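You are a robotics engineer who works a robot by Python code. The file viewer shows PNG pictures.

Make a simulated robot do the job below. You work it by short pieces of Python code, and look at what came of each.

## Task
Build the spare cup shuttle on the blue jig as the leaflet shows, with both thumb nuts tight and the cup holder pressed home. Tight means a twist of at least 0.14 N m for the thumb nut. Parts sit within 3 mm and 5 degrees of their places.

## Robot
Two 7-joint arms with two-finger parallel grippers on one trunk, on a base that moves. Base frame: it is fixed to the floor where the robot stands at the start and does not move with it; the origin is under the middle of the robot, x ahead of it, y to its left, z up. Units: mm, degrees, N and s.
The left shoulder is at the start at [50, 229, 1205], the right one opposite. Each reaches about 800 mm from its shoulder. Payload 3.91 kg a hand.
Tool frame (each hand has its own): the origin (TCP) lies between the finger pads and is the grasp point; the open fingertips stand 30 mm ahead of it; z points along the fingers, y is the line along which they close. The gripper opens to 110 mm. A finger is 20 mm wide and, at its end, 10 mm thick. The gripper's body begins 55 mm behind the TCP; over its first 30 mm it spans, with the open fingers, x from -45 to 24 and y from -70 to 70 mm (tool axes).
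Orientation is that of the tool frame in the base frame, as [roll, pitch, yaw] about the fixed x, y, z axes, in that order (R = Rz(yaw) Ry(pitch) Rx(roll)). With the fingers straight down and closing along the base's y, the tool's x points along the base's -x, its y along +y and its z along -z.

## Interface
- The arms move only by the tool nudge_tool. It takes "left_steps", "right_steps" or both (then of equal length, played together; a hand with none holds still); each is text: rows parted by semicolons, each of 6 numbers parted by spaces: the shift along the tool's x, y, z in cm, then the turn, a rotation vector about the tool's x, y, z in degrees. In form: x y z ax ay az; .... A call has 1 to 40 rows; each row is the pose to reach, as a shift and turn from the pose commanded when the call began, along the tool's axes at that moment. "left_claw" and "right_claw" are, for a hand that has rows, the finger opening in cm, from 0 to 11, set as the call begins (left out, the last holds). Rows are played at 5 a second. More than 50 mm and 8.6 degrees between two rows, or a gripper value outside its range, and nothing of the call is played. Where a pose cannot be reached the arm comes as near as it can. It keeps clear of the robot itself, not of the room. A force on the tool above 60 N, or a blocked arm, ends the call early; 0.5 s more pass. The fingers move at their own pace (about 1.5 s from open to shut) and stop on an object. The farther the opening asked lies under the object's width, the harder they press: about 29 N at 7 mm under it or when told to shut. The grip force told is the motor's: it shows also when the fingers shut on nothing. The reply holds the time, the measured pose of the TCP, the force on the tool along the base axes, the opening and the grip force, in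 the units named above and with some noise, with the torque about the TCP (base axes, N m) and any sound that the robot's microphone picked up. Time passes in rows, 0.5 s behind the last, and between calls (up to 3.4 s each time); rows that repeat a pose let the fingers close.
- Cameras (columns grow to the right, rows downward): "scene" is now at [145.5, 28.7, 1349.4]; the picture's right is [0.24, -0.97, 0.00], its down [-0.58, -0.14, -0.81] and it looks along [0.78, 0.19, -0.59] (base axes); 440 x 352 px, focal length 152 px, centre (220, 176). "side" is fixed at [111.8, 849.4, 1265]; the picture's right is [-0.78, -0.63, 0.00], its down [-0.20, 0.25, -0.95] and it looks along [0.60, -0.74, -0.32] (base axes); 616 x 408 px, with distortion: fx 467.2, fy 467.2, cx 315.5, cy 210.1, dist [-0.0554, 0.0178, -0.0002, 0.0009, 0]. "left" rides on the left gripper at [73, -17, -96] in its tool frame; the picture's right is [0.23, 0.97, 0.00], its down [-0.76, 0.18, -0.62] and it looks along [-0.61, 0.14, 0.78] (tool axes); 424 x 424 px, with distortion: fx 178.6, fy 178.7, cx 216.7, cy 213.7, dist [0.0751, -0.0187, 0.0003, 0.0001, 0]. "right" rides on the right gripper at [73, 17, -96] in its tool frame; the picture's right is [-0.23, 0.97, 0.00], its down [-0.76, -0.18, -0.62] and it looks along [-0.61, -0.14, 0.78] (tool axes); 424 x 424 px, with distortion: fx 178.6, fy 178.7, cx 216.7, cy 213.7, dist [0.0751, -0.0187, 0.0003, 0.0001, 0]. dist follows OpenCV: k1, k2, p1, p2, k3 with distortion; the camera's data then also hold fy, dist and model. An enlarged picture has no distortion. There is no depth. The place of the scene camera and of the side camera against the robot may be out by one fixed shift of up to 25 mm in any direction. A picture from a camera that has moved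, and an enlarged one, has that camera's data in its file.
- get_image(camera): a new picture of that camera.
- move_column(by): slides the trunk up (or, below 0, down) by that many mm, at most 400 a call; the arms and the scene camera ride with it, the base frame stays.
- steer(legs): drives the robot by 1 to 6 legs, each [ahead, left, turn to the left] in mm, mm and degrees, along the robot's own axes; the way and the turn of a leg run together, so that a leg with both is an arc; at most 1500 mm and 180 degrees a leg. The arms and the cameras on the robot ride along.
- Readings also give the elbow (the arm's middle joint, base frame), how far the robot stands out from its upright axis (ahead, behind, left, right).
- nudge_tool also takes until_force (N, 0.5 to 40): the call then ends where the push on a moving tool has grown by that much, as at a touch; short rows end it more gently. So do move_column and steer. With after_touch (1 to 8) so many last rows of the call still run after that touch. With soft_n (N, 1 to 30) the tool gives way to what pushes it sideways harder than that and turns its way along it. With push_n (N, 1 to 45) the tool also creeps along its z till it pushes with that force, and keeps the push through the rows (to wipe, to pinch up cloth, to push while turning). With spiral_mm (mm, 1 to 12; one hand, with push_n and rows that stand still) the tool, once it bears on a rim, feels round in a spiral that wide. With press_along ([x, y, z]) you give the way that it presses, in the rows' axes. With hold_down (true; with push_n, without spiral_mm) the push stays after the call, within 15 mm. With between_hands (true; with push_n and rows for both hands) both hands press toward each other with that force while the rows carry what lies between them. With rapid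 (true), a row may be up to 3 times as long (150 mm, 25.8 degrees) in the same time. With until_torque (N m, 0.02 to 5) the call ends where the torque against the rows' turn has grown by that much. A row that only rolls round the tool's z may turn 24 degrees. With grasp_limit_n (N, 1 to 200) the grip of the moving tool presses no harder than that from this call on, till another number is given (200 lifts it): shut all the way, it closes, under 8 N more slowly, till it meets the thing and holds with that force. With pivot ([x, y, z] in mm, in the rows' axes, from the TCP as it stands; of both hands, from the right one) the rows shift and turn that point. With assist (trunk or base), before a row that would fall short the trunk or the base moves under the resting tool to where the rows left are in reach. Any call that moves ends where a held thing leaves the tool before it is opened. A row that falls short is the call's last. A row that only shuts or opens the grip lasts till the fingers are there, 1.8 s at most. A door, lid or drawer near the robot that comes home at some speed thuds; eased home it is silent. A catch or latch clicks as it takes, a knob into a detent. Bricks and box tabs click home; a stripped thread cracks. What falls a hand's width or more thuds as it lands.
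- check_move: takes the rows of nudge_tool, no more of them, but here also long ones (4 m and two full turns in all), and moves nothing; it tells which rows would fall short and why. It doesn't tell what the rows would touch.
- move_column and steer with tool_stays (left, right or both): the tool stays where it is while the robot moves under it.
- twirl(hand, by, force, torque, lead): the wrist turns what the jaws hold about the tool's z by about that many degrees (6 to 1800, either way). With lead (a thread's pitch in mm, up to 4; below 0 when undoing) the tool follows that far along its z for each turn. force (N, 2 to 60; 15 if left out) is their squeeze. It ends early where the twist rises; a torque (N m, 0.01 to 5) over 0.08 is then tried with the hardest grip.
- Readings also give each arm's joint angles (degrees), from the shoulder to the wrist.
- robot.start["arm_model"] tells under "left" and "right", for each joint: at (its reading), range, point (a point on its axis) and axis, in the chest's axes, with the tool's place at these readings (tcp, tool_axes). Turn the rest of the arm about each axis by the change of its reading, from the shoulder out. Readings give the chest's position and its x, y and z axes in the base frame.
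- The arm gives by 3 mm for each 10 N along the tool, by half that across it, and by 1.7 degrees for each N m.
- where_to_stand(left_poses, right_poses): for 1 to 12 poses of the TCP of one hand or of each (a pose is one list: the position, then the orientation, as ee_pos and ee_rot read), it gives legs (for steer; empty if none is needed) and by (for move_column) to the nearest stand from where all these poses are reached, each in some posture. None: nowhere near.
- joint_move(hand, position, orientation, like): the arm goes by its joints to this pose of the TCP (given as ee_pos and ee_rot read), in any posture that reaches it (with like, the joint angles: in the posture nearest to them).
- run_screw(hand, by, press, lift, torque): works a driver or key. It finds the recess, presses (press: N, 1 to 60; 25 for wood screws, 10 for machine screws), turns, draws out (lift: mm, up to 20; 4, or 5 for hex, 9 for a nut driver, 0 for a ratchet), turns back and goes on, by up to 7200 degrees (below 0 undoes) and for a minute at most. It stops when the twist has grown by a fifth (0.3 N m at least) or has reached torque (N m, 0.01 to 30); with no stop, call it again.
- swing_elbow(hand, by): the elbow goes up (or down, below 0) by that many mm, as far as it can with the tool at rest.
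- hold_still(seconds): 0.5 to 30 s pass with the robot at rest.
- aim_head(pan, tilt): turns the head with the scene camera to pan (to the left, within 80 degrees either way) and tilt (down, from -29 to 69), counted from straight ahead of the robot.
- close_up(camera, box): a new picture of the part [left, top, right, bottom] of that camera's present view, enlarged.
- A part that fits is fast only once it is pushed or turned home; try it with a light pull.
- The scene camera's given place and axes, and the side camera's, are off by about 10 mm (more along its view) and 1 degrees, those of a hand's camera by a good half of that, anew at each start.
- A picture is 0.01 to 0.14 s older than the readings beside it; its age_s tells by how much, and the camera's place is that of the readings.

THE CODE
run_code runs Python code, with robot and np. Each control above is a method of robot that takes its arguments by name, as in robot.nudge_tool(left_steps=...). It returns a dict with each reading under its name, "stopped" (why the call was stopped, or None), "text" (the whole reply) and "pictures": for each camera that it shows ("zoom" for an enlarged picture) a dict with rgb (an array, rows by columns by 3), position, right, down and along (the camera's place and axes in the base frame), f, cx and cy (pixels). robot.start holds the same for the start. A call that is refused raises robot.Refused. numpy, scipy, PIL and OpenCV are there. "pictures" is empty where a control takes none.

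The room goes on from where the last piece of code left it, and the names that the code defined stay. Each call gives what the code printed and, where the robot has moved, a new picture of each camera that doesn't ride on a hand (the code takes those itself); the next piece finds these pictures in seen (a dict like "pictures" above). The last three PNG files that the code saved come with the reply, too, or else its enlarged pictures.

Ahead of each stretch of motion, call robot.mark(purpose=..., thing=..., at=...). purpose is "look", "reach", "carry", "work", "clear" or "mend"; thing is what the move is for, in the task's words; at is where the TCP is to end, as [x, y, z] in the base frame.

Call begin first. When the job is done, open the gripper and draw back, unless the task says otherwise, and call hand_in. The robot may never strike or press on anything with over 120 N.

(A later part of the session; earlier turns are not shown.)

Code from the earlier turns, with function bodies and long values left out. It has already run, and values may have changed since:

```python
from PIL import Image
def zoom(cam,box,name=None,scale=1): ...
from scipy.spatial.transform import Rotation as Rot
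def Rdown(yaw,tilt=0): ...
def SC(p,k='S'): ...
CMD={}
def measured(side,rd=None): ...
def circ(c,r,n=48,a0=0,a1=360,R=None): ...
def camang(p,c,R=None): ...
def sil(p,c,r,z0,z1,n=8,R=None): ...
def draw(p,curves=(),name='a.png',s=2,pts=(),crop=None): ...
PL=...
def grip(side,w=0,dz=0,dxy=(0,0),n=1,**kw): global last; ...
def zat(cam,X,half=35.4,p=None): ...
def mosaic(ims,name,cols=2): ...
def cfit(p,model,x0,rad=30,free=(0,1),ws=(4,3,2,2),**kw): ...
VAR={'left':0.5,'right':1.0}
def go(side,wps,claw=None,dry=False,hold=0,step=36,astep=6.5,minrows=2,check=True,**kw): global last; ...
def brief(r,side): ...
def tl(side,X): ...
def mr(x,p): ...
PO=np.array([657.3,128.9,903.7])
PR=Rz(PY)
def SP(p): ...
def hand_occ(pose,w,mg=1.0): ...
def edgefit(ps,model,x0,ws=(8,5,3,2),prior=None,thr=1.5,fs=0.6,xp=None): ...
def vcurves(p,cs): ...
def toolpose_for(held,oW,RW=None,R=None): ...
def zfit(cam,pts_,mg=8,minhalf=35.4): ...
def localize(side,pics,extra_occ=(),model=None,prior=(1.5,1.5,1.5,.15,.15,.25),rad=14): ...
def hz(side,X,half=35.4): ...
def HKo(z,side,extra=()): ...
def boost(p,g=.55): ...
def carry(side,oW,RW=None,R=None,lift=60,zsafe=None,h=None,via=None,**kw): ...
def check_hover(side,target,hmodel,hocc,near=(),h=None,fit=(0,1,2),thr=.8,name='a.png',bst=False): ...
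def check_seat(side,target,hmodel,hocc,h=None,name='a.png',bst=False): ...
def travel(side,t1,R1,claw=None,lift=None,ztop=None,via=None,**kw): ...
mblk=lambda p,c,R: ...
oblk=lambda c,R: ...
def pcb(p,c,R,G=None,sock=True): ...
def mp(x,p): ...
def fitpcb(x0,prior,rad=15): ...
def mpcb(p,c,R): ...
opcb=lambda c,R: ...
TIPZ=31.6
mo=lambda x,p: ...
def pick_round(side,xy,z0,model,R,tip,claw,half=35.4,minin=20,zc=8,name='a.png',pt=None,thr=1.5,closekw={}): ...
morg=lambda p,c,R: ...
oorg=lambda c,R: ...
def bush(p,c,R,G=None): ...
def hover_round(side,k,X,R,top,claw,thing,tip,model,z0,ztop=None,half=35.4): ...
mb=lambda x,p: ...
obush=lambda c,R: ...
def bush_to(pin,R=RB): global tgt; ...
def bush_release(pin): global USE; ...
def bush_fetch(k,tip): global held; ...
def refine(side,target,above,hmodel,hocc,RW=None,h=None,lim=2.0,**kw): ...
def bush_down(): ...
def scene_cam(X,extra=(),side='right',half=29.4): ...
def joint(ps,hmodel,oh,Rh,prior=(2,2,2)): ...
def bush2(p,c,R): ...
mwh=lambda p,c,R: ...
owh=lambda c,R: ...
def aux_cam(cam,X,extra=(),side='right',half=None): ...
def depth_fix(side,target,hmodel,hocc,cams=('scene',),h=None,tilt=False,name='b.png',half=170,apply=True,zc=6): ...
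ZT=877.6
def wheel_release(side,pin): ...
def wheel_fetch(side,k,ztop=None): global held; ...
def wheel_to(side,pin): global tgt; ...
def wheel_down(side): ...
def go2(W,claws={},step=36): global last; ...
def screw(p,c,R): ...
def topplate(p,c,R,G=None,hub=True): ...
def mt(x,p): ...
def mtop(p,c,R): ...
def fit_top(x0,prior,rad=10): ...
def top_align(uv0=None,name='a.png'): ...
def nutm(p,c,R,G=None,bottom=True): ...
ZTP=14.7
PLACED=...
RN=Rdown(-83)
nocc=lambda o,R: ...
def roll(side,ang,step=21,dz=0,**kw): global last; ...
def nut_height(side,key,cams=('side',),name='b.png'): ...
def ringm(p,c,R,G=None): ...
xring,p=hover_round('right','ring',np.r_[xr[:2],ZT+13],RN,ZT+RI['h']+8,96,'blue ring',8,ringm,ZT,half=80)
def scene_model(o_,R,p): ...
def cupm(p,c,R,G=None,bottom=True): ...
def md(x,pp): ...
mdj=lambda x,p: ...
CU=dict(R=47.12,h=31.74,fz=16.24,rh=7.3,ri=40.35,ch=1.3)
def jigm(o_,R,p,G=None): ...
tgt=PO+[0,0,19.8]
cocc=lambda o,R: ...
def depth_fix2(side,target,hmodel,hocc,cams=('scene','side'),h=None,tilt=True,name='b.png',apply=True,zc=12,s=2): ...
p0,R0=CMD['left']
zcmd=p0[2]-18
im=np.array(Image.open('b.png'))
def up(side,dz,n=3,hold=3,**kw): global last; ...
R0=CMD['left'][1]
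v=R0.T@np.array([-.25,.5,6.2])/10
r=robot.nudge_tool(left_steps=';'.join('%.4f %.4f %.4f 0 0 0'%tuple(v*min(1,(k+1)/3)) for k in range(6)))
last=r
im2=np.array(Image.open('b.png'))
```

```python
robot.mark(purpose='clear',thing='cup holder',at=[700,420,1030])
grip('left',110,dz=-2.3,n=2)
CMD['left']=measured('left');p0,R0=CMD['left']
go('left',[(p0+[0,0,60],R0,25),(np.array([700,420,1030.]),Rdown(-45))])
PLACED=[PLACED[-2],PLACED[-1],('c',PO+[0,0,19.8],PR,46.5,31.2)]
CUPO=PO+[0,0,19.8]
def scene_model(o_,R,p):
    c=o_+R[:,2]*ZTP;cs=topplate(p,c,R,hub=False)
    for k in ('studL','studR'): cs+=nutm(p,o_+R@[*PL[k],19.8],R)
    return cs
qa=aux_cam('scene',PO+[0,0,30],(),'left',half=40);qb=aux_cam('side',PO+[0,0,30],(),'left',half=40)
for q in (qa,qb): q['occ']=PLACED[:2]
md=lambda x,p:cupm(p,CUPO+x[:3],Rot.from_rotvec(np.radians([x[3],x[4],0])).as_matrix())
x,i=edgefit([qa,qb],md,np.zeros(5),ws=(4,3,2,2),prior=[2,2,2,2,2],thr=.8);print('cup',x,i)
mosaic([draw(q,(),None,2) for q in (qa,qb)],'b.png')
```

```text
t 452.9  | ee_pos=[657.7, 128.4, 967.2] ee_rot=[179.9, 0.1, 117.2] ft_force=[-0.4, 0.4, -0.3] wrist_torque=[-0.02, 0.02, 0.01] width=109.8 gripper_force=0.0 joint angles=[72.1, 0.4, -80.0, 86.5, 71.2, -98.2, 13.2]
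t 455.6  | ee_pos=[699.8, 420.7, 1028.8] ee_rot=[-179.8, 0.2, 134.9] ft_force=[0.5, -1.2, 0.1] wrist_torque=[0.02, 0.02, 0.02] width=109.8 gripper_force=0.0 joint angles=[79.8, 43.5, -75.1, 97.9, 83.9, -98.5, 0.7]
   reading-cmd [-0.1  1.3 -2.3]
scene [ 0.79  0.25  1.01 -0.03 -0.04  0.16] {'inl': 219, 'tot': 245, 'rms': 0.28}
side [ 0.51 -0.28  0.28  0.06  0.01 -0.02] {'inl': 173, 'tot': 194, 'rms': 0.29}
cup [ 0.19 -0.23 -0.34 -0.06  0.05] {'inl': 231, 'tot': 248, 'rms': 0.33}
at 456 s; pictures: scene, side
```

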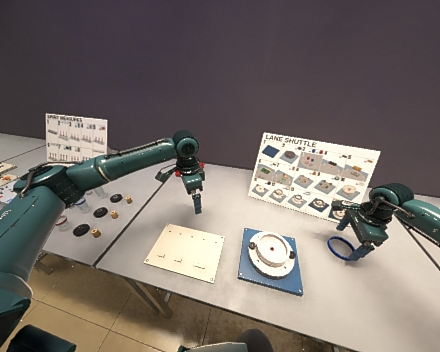

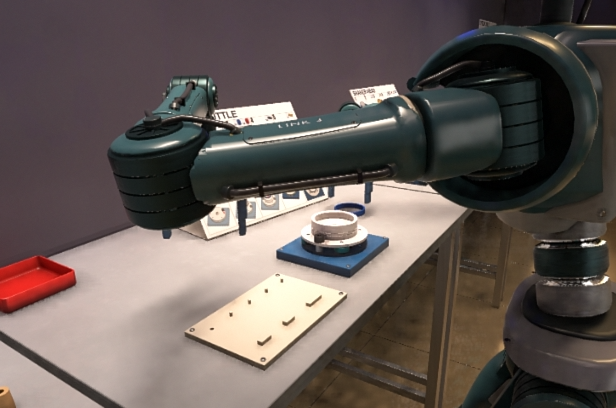

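```python
ph=HKo(hz('right',[*xring,884],62),'right');qs=SP(zat('side',[*xring,884],34));qs['occ']=[('c',CUPO,PR,48,33)]
qc=SC(zat('scene',[*xring,884],29.4),'C');qc['occ']=hand_occ(CMD['right'],96,3)
md=lambda x,p:ringm(p,np.array([x[0],x[1],ZT+x[2]]),np.eye(3),dict(R=x[3],h=x[4],ri=x[5]))
x,i=edgefit(ph,md,[*xring,0,40.3,13.1,36.5],ws=(5,3,2,2),prior=[5,5,.01,2,2,2]);print(x,i);xrm=x
mosaic([draw(boost(ph),vcurves(ph,md(x,ph)),None,2),draw(qs,(),None,4,crop=(800,400,1650,1250))],'a.png')
zl=zoom('scene',[290,183,363.5,241.8]);draw(zl,(),'b.png',3)
zl=zoom('right',[340,130,424,260]);draw(zl,(),'c.png',2);
```

```text
[ 781.79 -106.55    0.     40.55   13.3    36.44] {'inl': 123, 'tot': 126, 'rms': 0.2}
at 456 s; pictures: a.png, b.png, c.png
```

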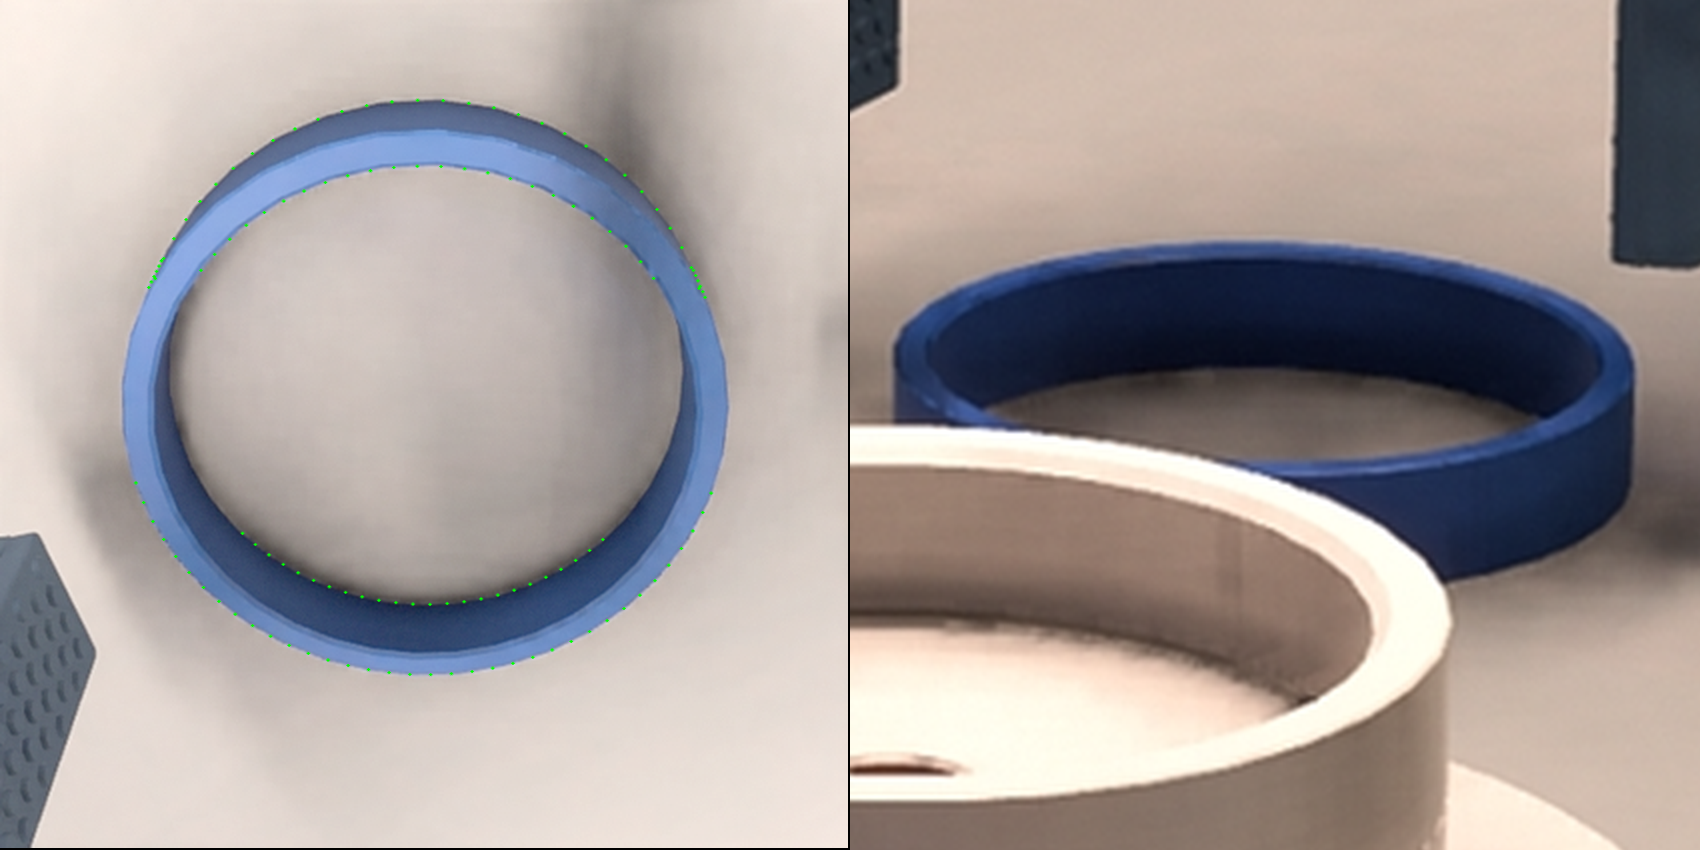

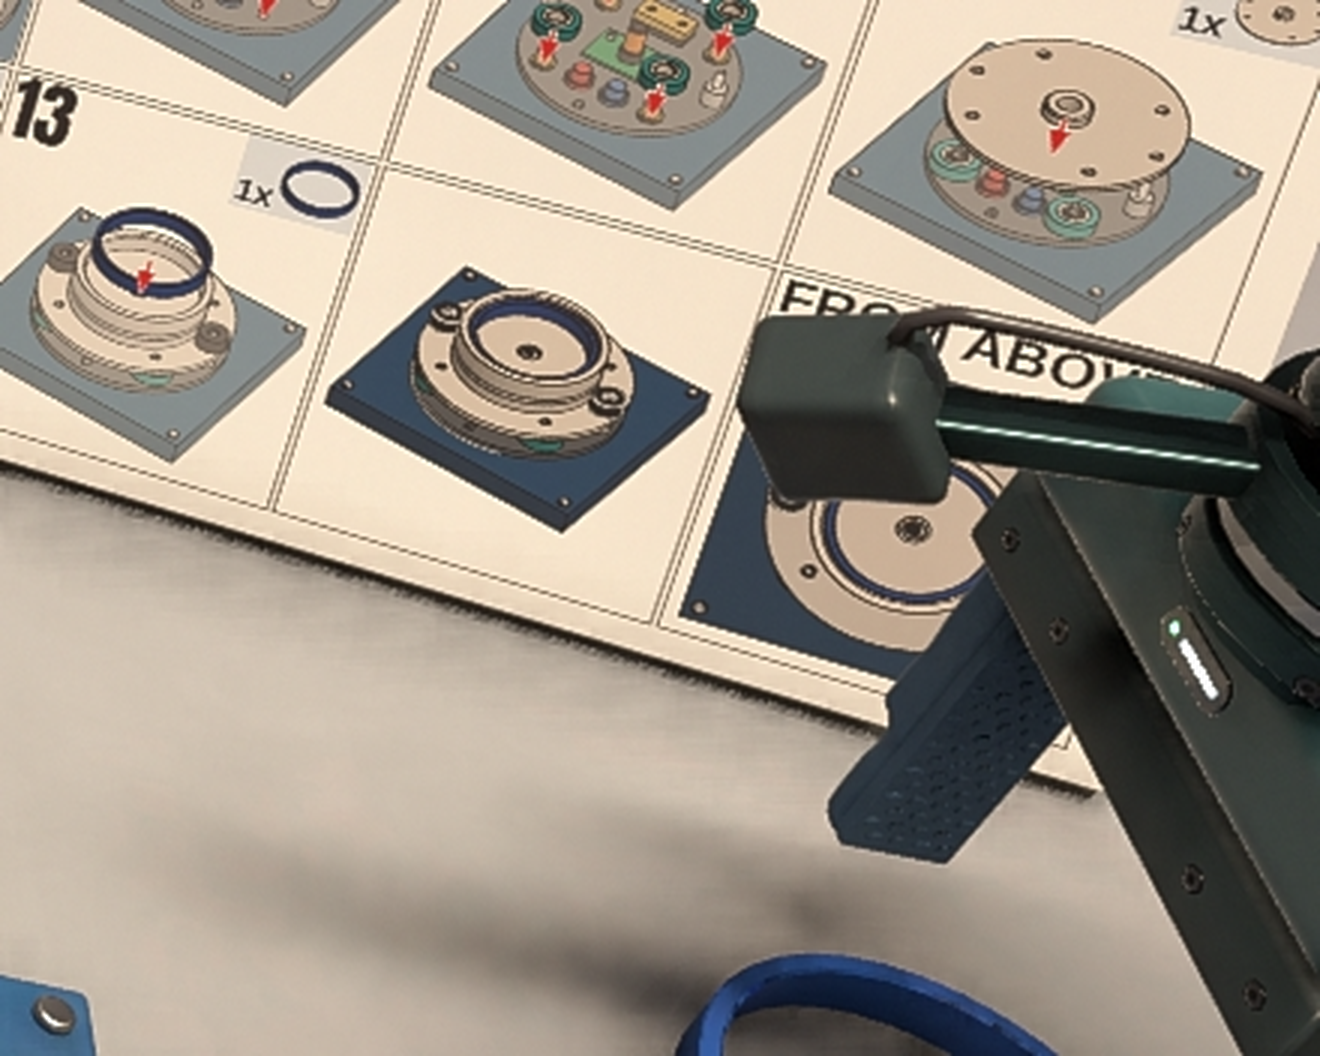

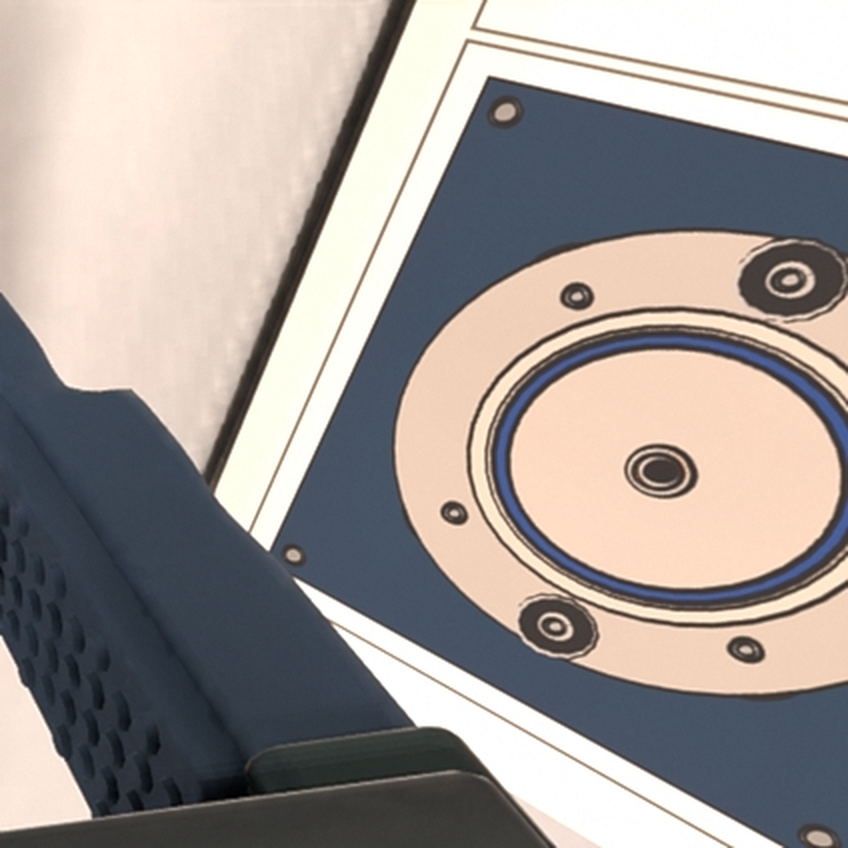

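```python
RI=dict(R=40.4,h=13.2,ri=36.35);xring=xrm[:2]
robot.mark(purpose='reach',thing='blue ring',at=[*xring.round().tolist(),917])
g=np.r_[xring,ZT+8.3+TIPZ];go('right',[(g+[0,0,12],RN,6),(g,RN)],step=12,hold=1)
ph=HKo(hz('right',[*xring,884],85),'right')
md=lambda x,p:ringm(p,np.array([x[0],x[1],ZT+x[2]]),np.eye(3))
x,i=cfit(ph,md,[*xring,0],rad=14,prior=[3,3,2]);print(x,i,tl('right',[x[0],x[1],ZT+x[2]]));xq=x
qs=SP(zat('side',[*xring,890],34));qc=SC(zat('scene',[*xring,884],29.4),'C')
mosaic([draw(boost(ph),vcurves(ph,md(x,ph)),None,2),draw(qs,(),None,4,crop=(850,400,1750,1250))],'a.png');draw(qc,(),'b.png',2);
```

```text
t 456.9  | ee_pos=[782.8, -106.6, 917.7] ee_rot=[-179.8, -0.1, 97.0] ft_force=[0.3, -1.5, -0.3] wrist_torque=[0.03, 0.0, 0.01] width=95.8 gripper_force=0.1 joint angles=[63.4, 53.8, -70.6, 87.1, -104.9, 87.0, -58.9]
   reading-cmd [ 1.  -0.3  0.2]
[ 781.84 -106.42    0.55] {'inl': 124, 'tot': 126, 'rms': 0.22} [ 0.28 -0.28 39.44]
at 457 s; pictures: scene, side, a.png, b.png
```

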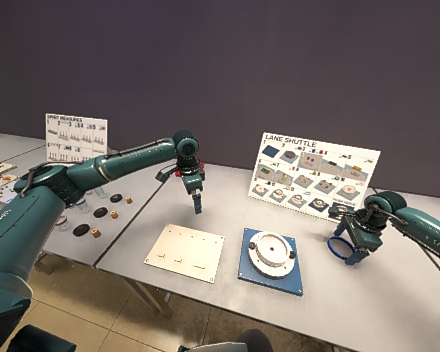

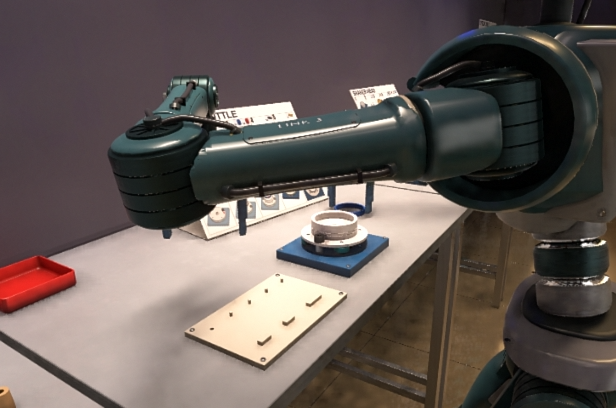

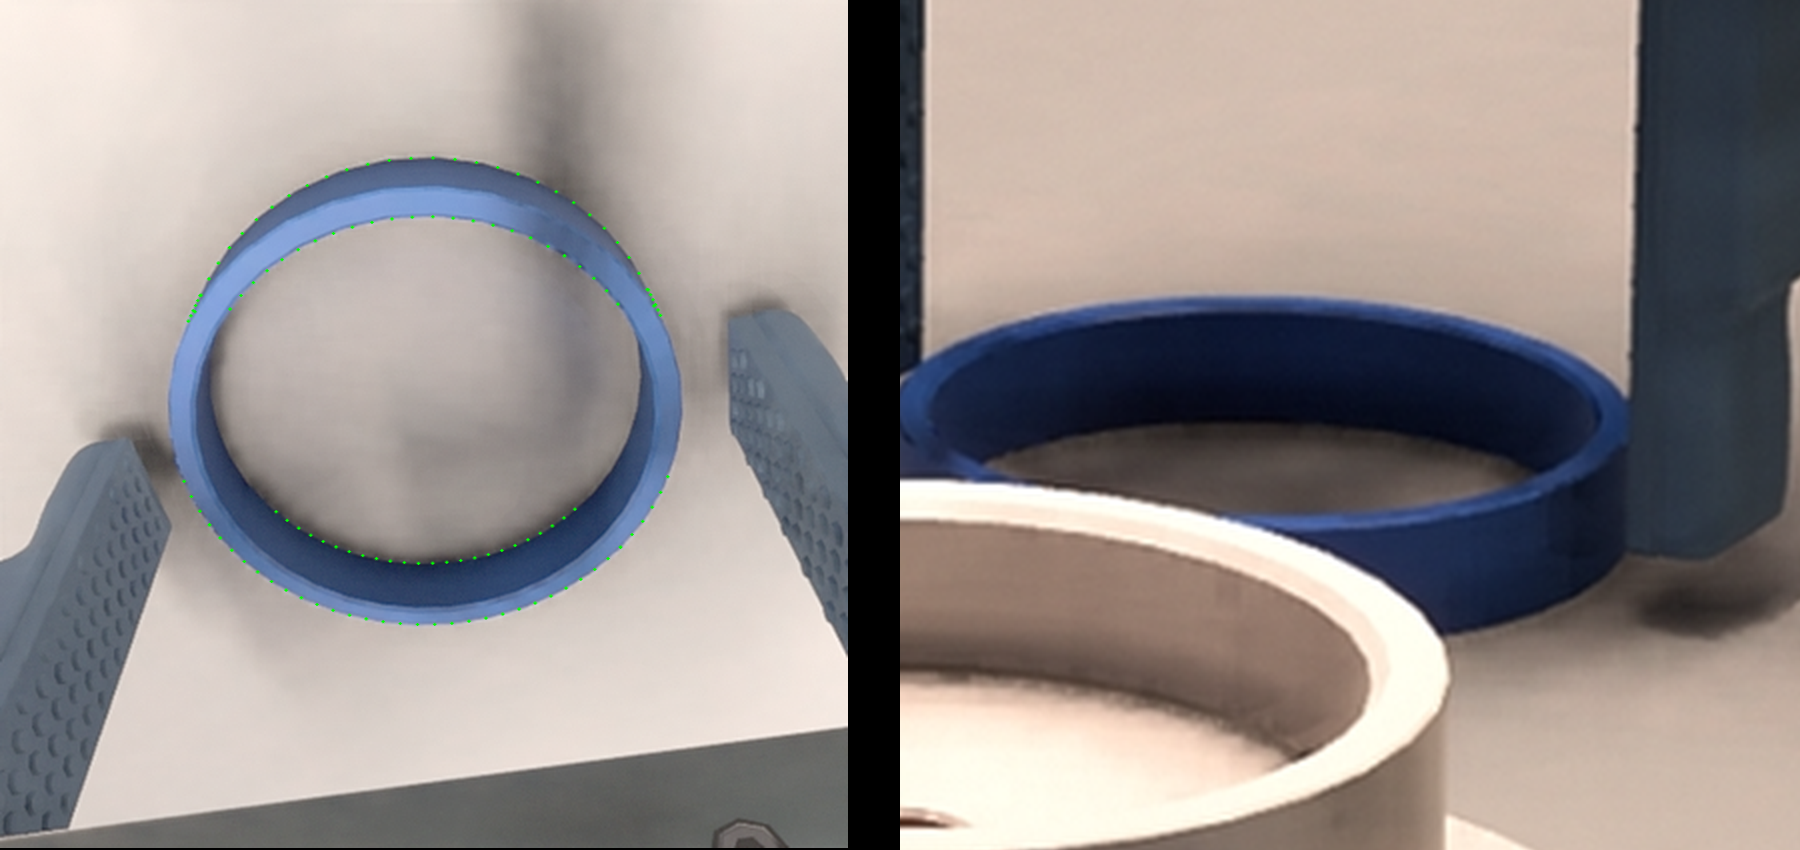

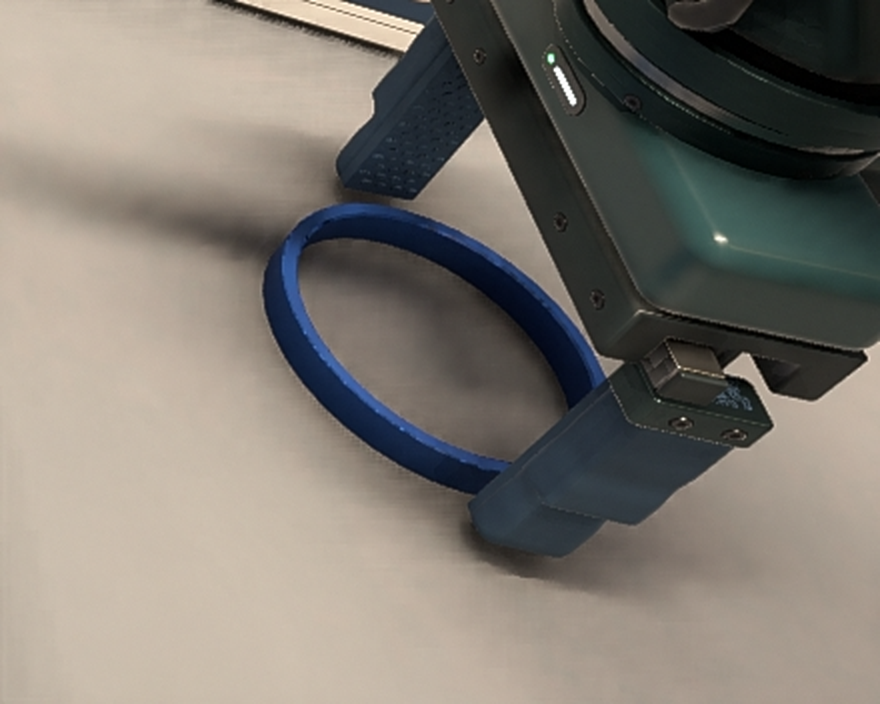

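```python
grip('right',0,n=2)
ph=HKo(hz('right',[*xring,884],85),'right')
md=lambda x,p:ringm(p,np.array([x[0],x[1],ZT+x[2]]),Rot.from_rotvec(np.radians([x[3],x[4],0])).as_matrix())
x,i=edgefit(ph,md,[*xq,0,0],ws=(5,3,2,2),prior=[3,3,1,1,1]);e=tl('right',[x[0],x[1],ZT+x[2]]);print(x,i,e)
held=dict(o=e,R=CMD['right'][1].T.copy())
qs=SP(zat('side',[*xring,890],34))
mosaic([draw(boost(ph),vcurves(ph,md(x,ph)),None,2),draw(qs,(),None,4,crop=(850,400,1750,1250))],'a.png')
```

```text
t 457.9  | ee_pos=[782.7, -106.5, 917.8] ee_rot=[-179.8, -0.1, 97.0] ft_force=[0.1, 0.0, -0.4] wrist_torque=[0.01, 0.0, 0.0] width=79.7 gripper_force=29.4 joint angles=[63.4, 53.9, -70.6, 87.1, -104.9, 87.0, -58.9]
[ 782.04 -106.4     0.86    0.08   -0.12] {'inl': 121, 'tot': 122, 'rms': 0.23} [ 0.28 -0.09 39.13]
at 458 s; pictures: scene, side, a.png
```

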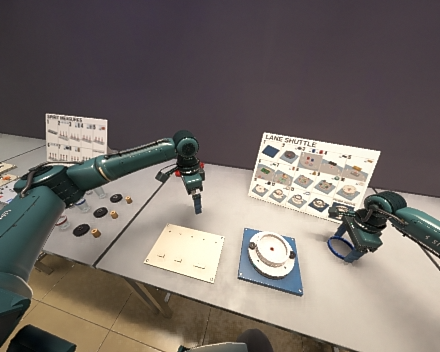

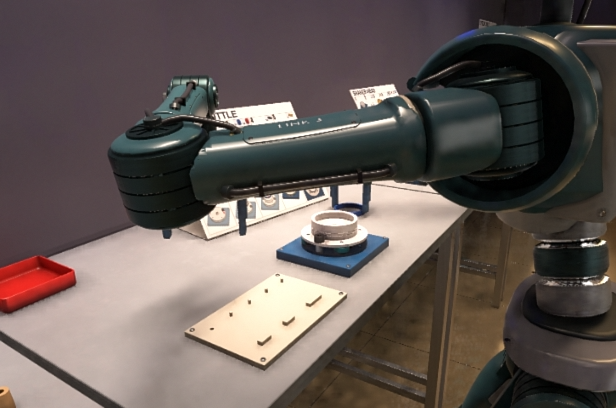

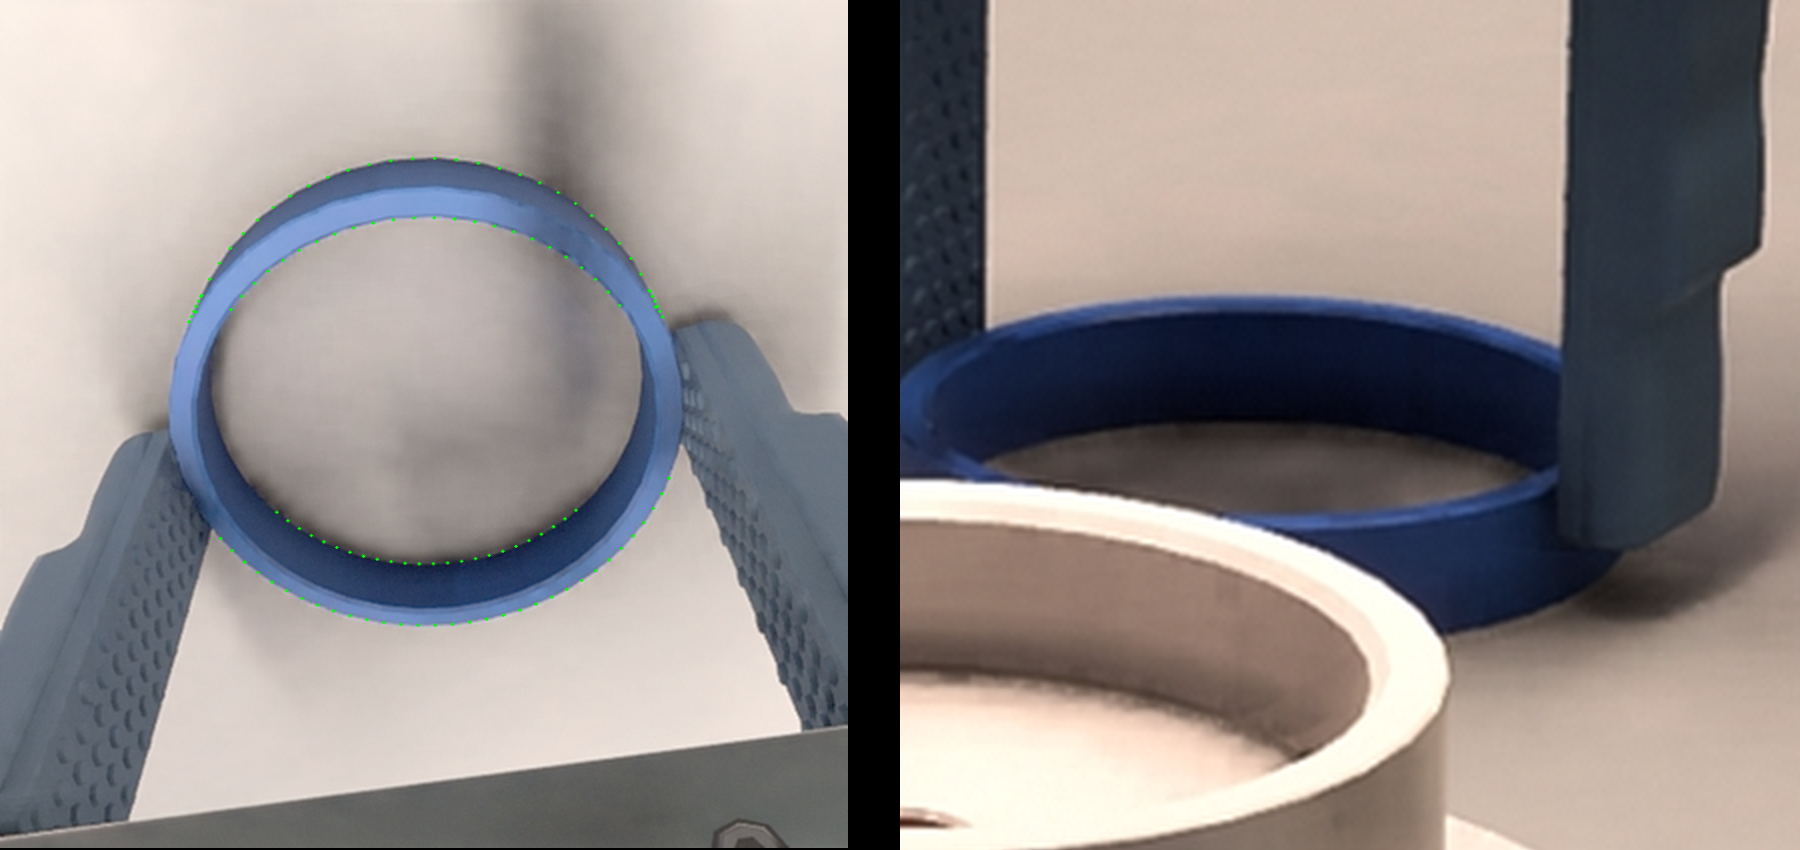

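```python
k_=40.15/40.4;RI=dict(R=40.15,h=13.2*k_,ri=36.35*k_)
ph=HKo(hz('right',[*xring,884],85),'right');x,i=edgefit(ph,md,x,ws=(5,3,2,2),prior=[3,3,3,.2,.2]);e=tl('right',[x[0],x[1],ZT+x[2]]);print(x,i,e);held['o']=e
def scene_model(o_,R,p):
    c=o_+R[:,2]*ZTP;cs=topplate(p,c,R,hub=False)
    for k in ('studL','studR'): cs+=nutm(p,o_+R@[*PL[k],19.8],R)
    cc=o_+R[:,2]*19.6;a=camang(p,cc,R)
    return cs+sil(p,cc,CU['R'],1,CU['h']-1,8,R)+[circ(cc+R[:,2]*(CU['h']-.2),CU['R']-.15,44,a+85,a+275,R)]
tgt=CUPO+[0,0,31.6]
robot.mark(purpose='carry',thing='blue ring',at=toolpose_for(held,tgt-[0,0,6],R=RN)[0].round().tolist())
carry('right',tgt+[0,0,7],R=RN,hold=2,zsafe=tgt[2]+26,step=30)
rocc=lambda o,R:[('c',o,R,40.7,13.5)]
pa,pb=check_hover('right',tgt,ringm,rocc,fit=(0,1))
PL_=PLACED;PLACED=[PL_[2],PL_[0],PL_[1]]
depth_fix2('right',tgt,ringm,rocc,apply=False,zc=0);im=np.array(Image.open('b.png'));Image.fromarray(im[:,848:]).save('c.png')
```

```text
[ 782.08 -105.9     1.69    0.09   -0.12] {'inl': 120, 'tot': 122, 'rms': 0.21} [ 0.76  0.01 38.29]
t 461.4  | ee_pos=[656.5, 128.7, 1000.0] ee_rot=[-179.8, -0.1, 97.0] ft_force=[-0.5, 0.2, 0.5] wrist_torque=[0.02, -0.05, 0.01] width=79.7 gripper_force=28.8 joint angles=[77.1, 30.5, -79.0, 110.5, -98.7, 97.9, -11.5]
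   reading-cmd [-0.9  0.2 -0.9]
localize: shift [-0.64  0.38 -0.67] rot [ 0.02 -0.05 -0.23] {'inl': 182, 'tot': 191, 'rms': 0.41}
held refit [-0.02  0.06 -0.  ] {'inl': 119, 'tot': 122, 'rms': 0.31}
held rel target [-1.16  0.75  5.79] rot [ 0.04  0.02 -7.22]
scene [ 1.07  0.48  0.66  0.04 -0.    0.19] {'inl': 225, 'tot': 241, 'rms': 0.35}
side [ 0.64 -0.41  0.16  0.06  0.   -0.01] {'inl': 197, 'tot': 217, 'rms': 0.33}
depth fix [-0.04 -0.13 -0.26 -0.13 -0.01] {'inl': 231, 'tot': 291, 'rms': 0.32}
held rel target [-1.22  0.63  5.53] axis deg [0.02 0.09]
at 461 s; pictures: scene, side, a.png, c.png
```

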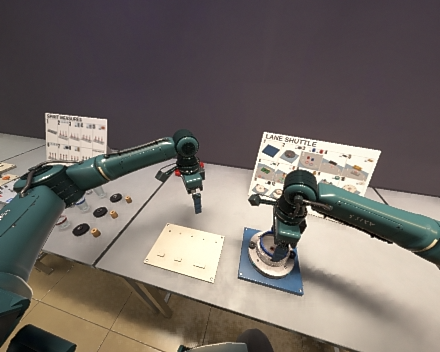

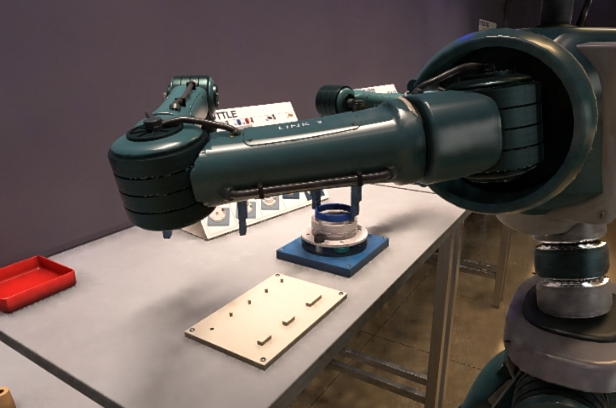

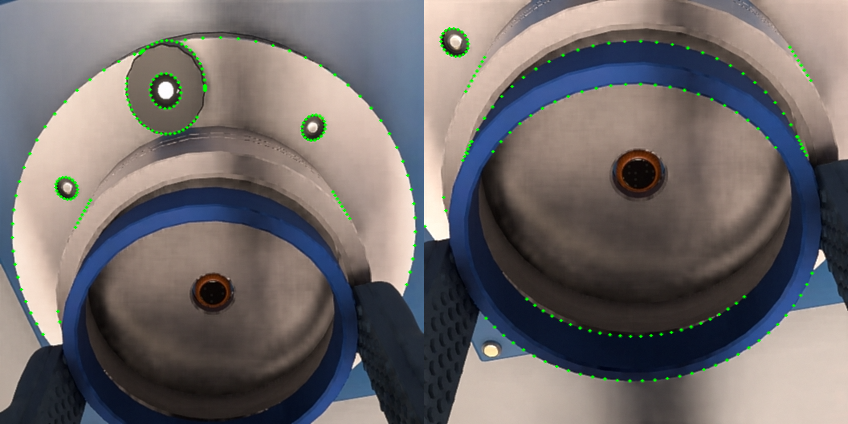

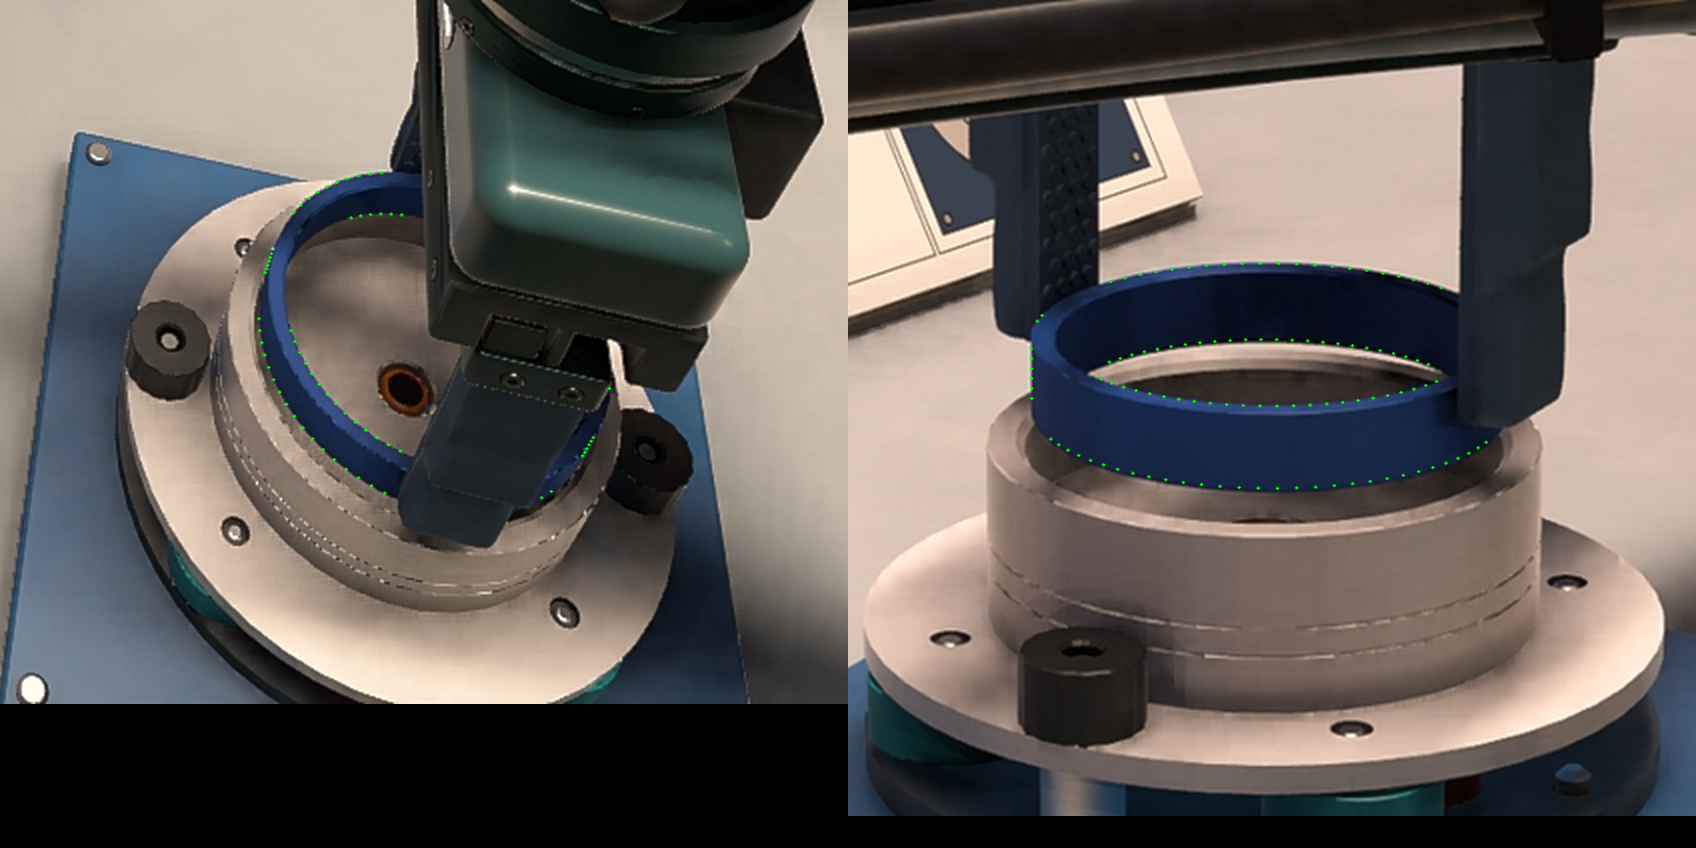

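```python
t1,R1=toolpose_for(held,tgt+PR@[-0.3,0.12,0]+[0,0,1.8],R=CMD['right'][1])
go('right',[(t1,R1)],step=2,hold=2)
pa,pb=check_hover('right',tgt,ringm,rocc,fit=(0,1))
depth_fix2('right',tgt,ringm,rocc,apply=False,zc=0);im=np.array(Image.open('b.png'));Image.fromarray(im[:,848:]).save('c.png')
```

```text
t 462.9  | ee_pos=[657.5, 127.3, 997.0] ee_rot=[-179.8, -0.1, 97.0] ft_force=[-0.2, 0.3, -0.6] wrist_torque=[-0.01, -0.01, 0.01] width=79.7 gripper_force=29.1 joint angles=[76.8, 30.6, -79.2, 110.3, -99.0, 97.6, -11.8]
   reading-cmd [ 0.9 -0.2  1.9]
localize: shift [-0.01  0.22  0.38] rot [ 0.02 -0.02 -0.08] {'inl': 210, 'tot': 226, 'rms': 0.4}
held refit [-0.01 -0.02 -0.  ] {'inl': 118, 'tot': 122, 'rms': 0.29}
held rel target [-0.15  0.29  2.53] rot [ 0.07  0.04 -7.23]
scene [ 1.01  0.32  0.74  0.04 -0.01  0.17] {'inl': 229, 'tot': 247, 'rms': 0.31}
side [ 0.61 -0.37  0.18  0.06  0.   -0.01] {'inl': 194, 'tot': 217, 'rms': 0.31}
depth fix [-0.04 -0.1  -0.21 -0.14 -0.05] {'inl': 230, 'tot': 291, 'rms': 0.31}
held rel target [-0.2   0.2   2.32] axis deg [-0.    0.06]
at 463 s; pictures: scene, side, a.png, c.png
```

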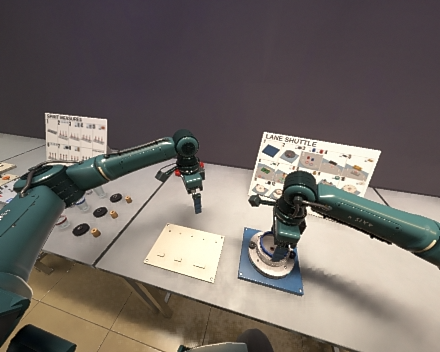

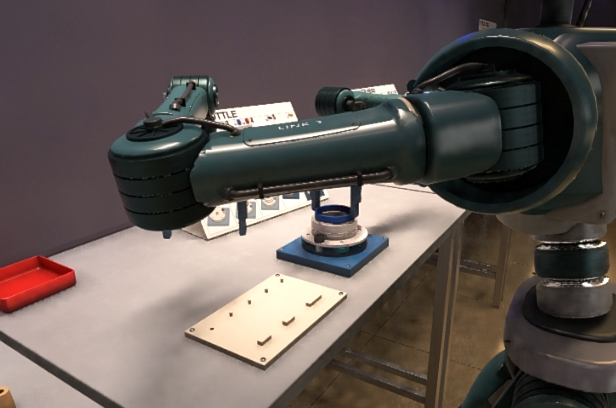

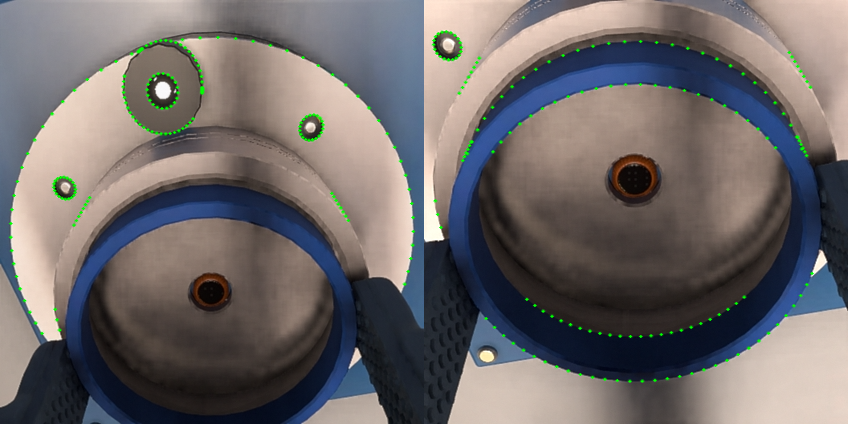

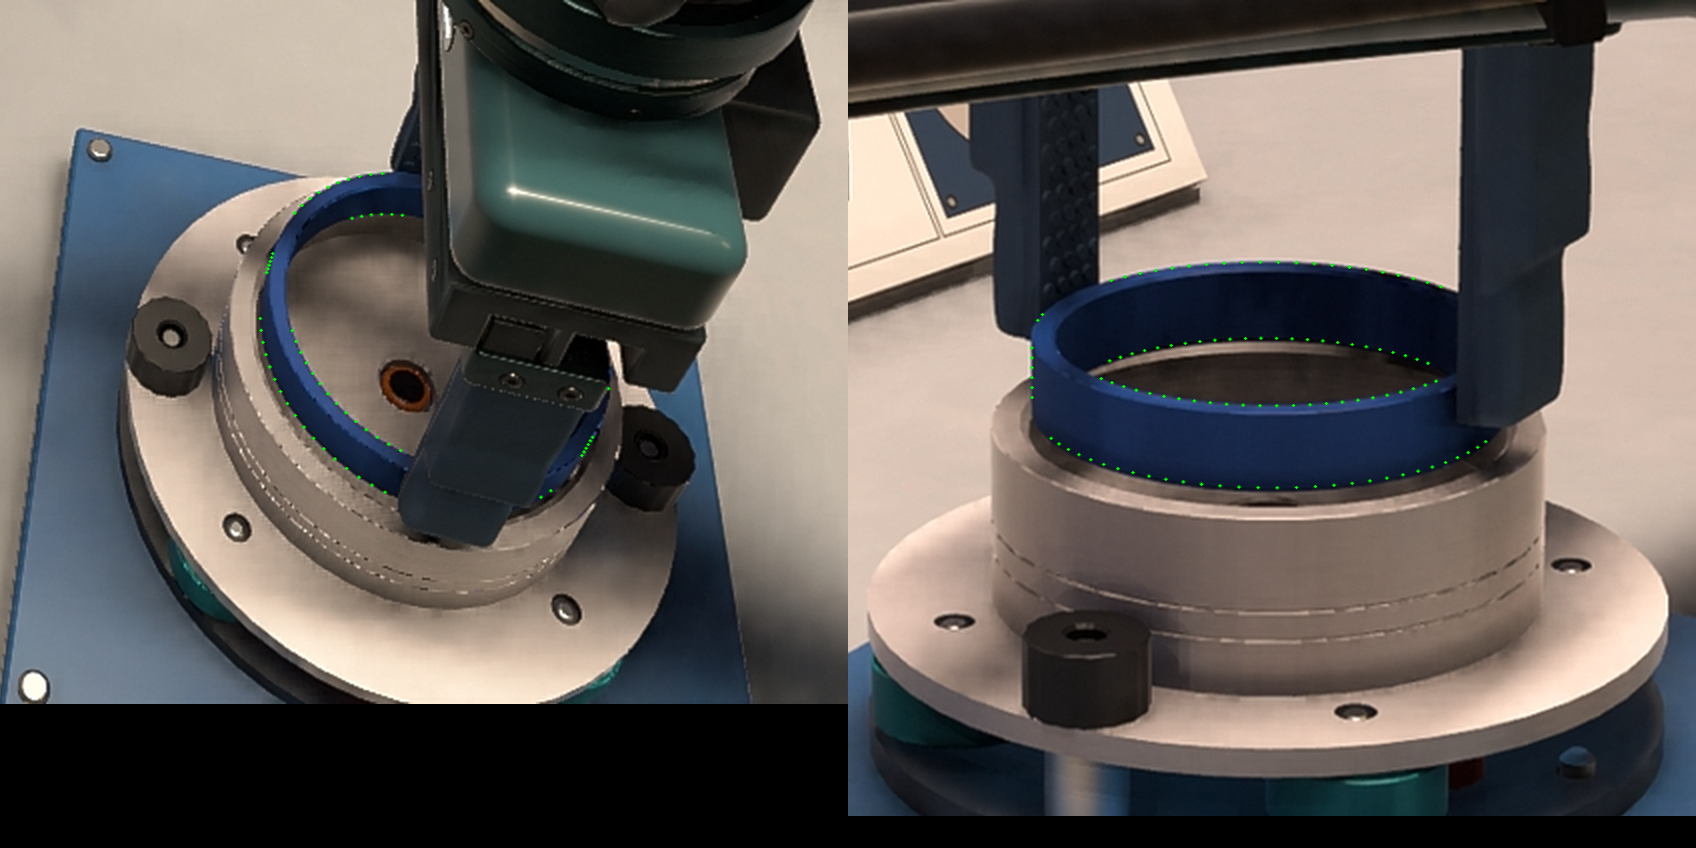

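```python
p0,R0=CMD['right'];d=PR@[0.15,-0.25,0]
r=go('right',[(p0+d-[0,0,2],R0,1),(p0+d-[0,0,8.5],R0)],step=1.8,until_force=5)
oh,Rh=check_seat('right',tgt,ringm,rocc)
zz=zat('side',tgt,34);draw(zz,(),'b.png',2,crop=(216,58,1016,758));
```

```text
t 464.5  | ee_pos=[658.1, 127.8, 988.6] ee_rot=[-179.8, -0.1, 97.0] ft_force=[-0.3, 0.9, -0.1] wrist_torque=[0.04, -0.03, 0.02] width=79.7 gripper_force=29.2 joint angles=[76.0, 30.8, -79.8, 110.2, -100.0, 96.7, -12.1]
   reading-cmd [ 0.2 -0.3  1.4]
localize: shift [ 0.27 -0.18 -0.01] rot [-0.07 -0.01 -0.05] {'inl': 239, 'tot': 259, 'rms': 0.38}
held rel target [ 0.25 -0.28 -5.7 ] rot [-0.    0.08 -7.22]
at 465 s; pictures: scene, side, a.png, b.png
```

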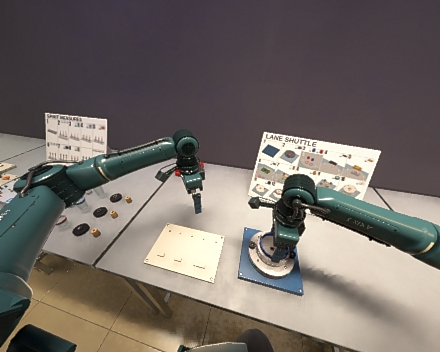

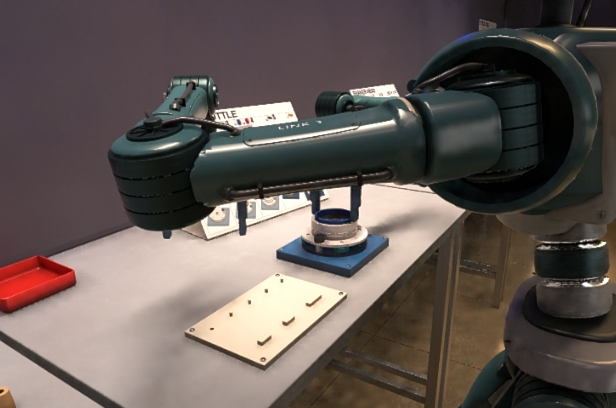

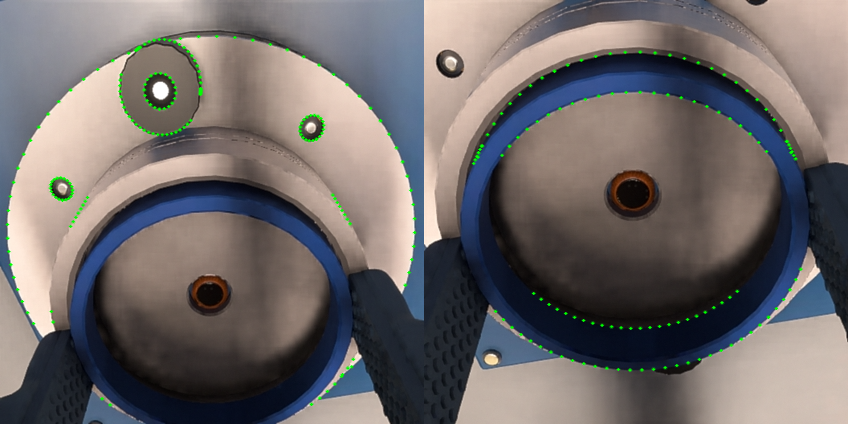

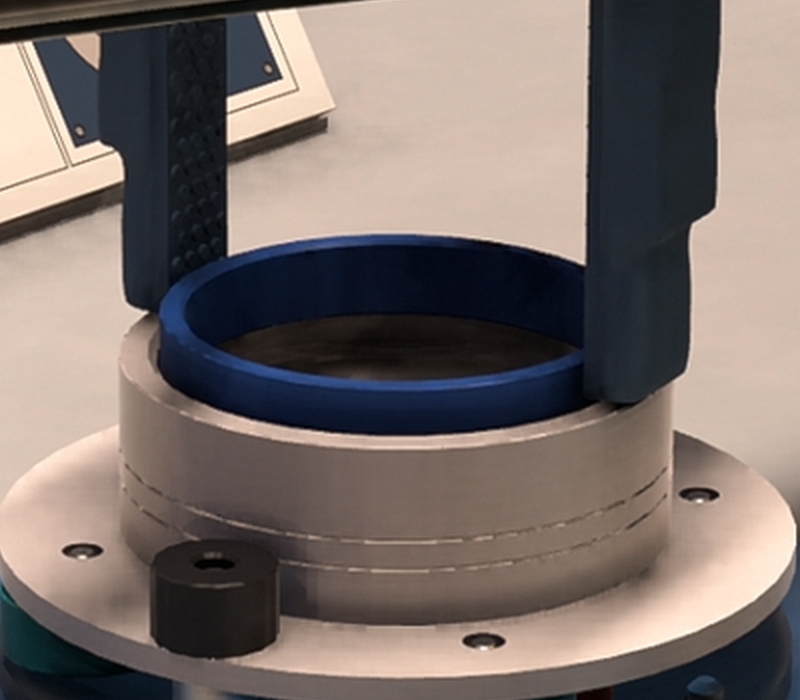

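```python
robot.mark(purpose='clear',thing='blue ring',at=[690,-150,1060])
grip('right',92,n=2)
def ring_state(side='right',hand=True):
    ps=[]
    if hand:
        za=zfit(side,circ(PO+[0,0,20],70)[0]);zb=zfit(side,circ(CUPO+[0,0,30],48)[0]);pa,pb=localize(side,[za,zb],(),rad=20);pb['occ']=hand_occ(CMD[side],last[side+'_width'],.3);ps.append(pb)
    for c in ('scene','side'):
        q=aux_cam(c,CUPO+[0,0,25],(),side);q['occ']=hand_occ(CMD[side],last[side+'_width'],1);ps.append(q)
    def md(x,p):
        R=Rot.from_rotvec(np.radians([x[3],x[4],0])).as_matrix();c=CUPO+x[:3];a=camang(p,c,R);u=R[:,2]
        return [circ(c+u*(RI['h']-.6),RI['ri'],30,a+115,a+245,R),circ(c+u*.2,RI['ri'],24,a+140,a+220,R),circ(c+u*(RI['h']-.1),RI['R']-.3,30,a+120,a+240,R)]
    x,i=edgefit(ps,md,[0,0,15.5,0,0],ws=(6,4,3,2),prior=[.3,.3,3,2,2],thr=.8);print('ring',x.round(2),i)
    mosaic([draw(p,vcurves(p,md(x,p)),None,2,crop=((p['rgb'].shape[1]*2-848)//2,0,(p['rgb'].shape[1]*2+848)//2,816)) for p in ps],'a.png',3)
ring_state();im=np.array(Image.open('a.png'));Image.fromarray(im[:,:848]).save('b.png');Image.fromarray(im[:,848:]).save('c.png')
```

```text
t 465.3  | ee_pos=[657.8, 127.7, 988.6] ee_rot=[179.8, -0.2, 96.9] ft_force=[0.0, -0.7, 0.1] wrist_torque=[0.0, 0.03, -0.02] width=91.5 gripper_force=0.1 joint angles=[75.9, 31.0, -79.8, 110.6, -100.5, 96.5, -11.9]
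localize: shift [-0.07  0.01 -0.33] rot [ 0.09 -0.3   0.02] {'inl': 345, 'tot': 377, 'rms': 0.39}
scene [ 0.88  0.33  0.86  0.03 -0.02  0.19] {'inl': 210, 'tot': 237, 'rms': 0.3}
side [ 0.57 -0.28  0.23  0.06 -0.01  0.02] {'inl': 212, 'tot': 233, 'rms': 0.33}
ring [ 0.48 -0.37 15.96  0.18  0.31] {'inl': 158, 'tot': 192, 'rms': 0.34}
at 465 s; pictures: scene, side, b.png, c.png
```

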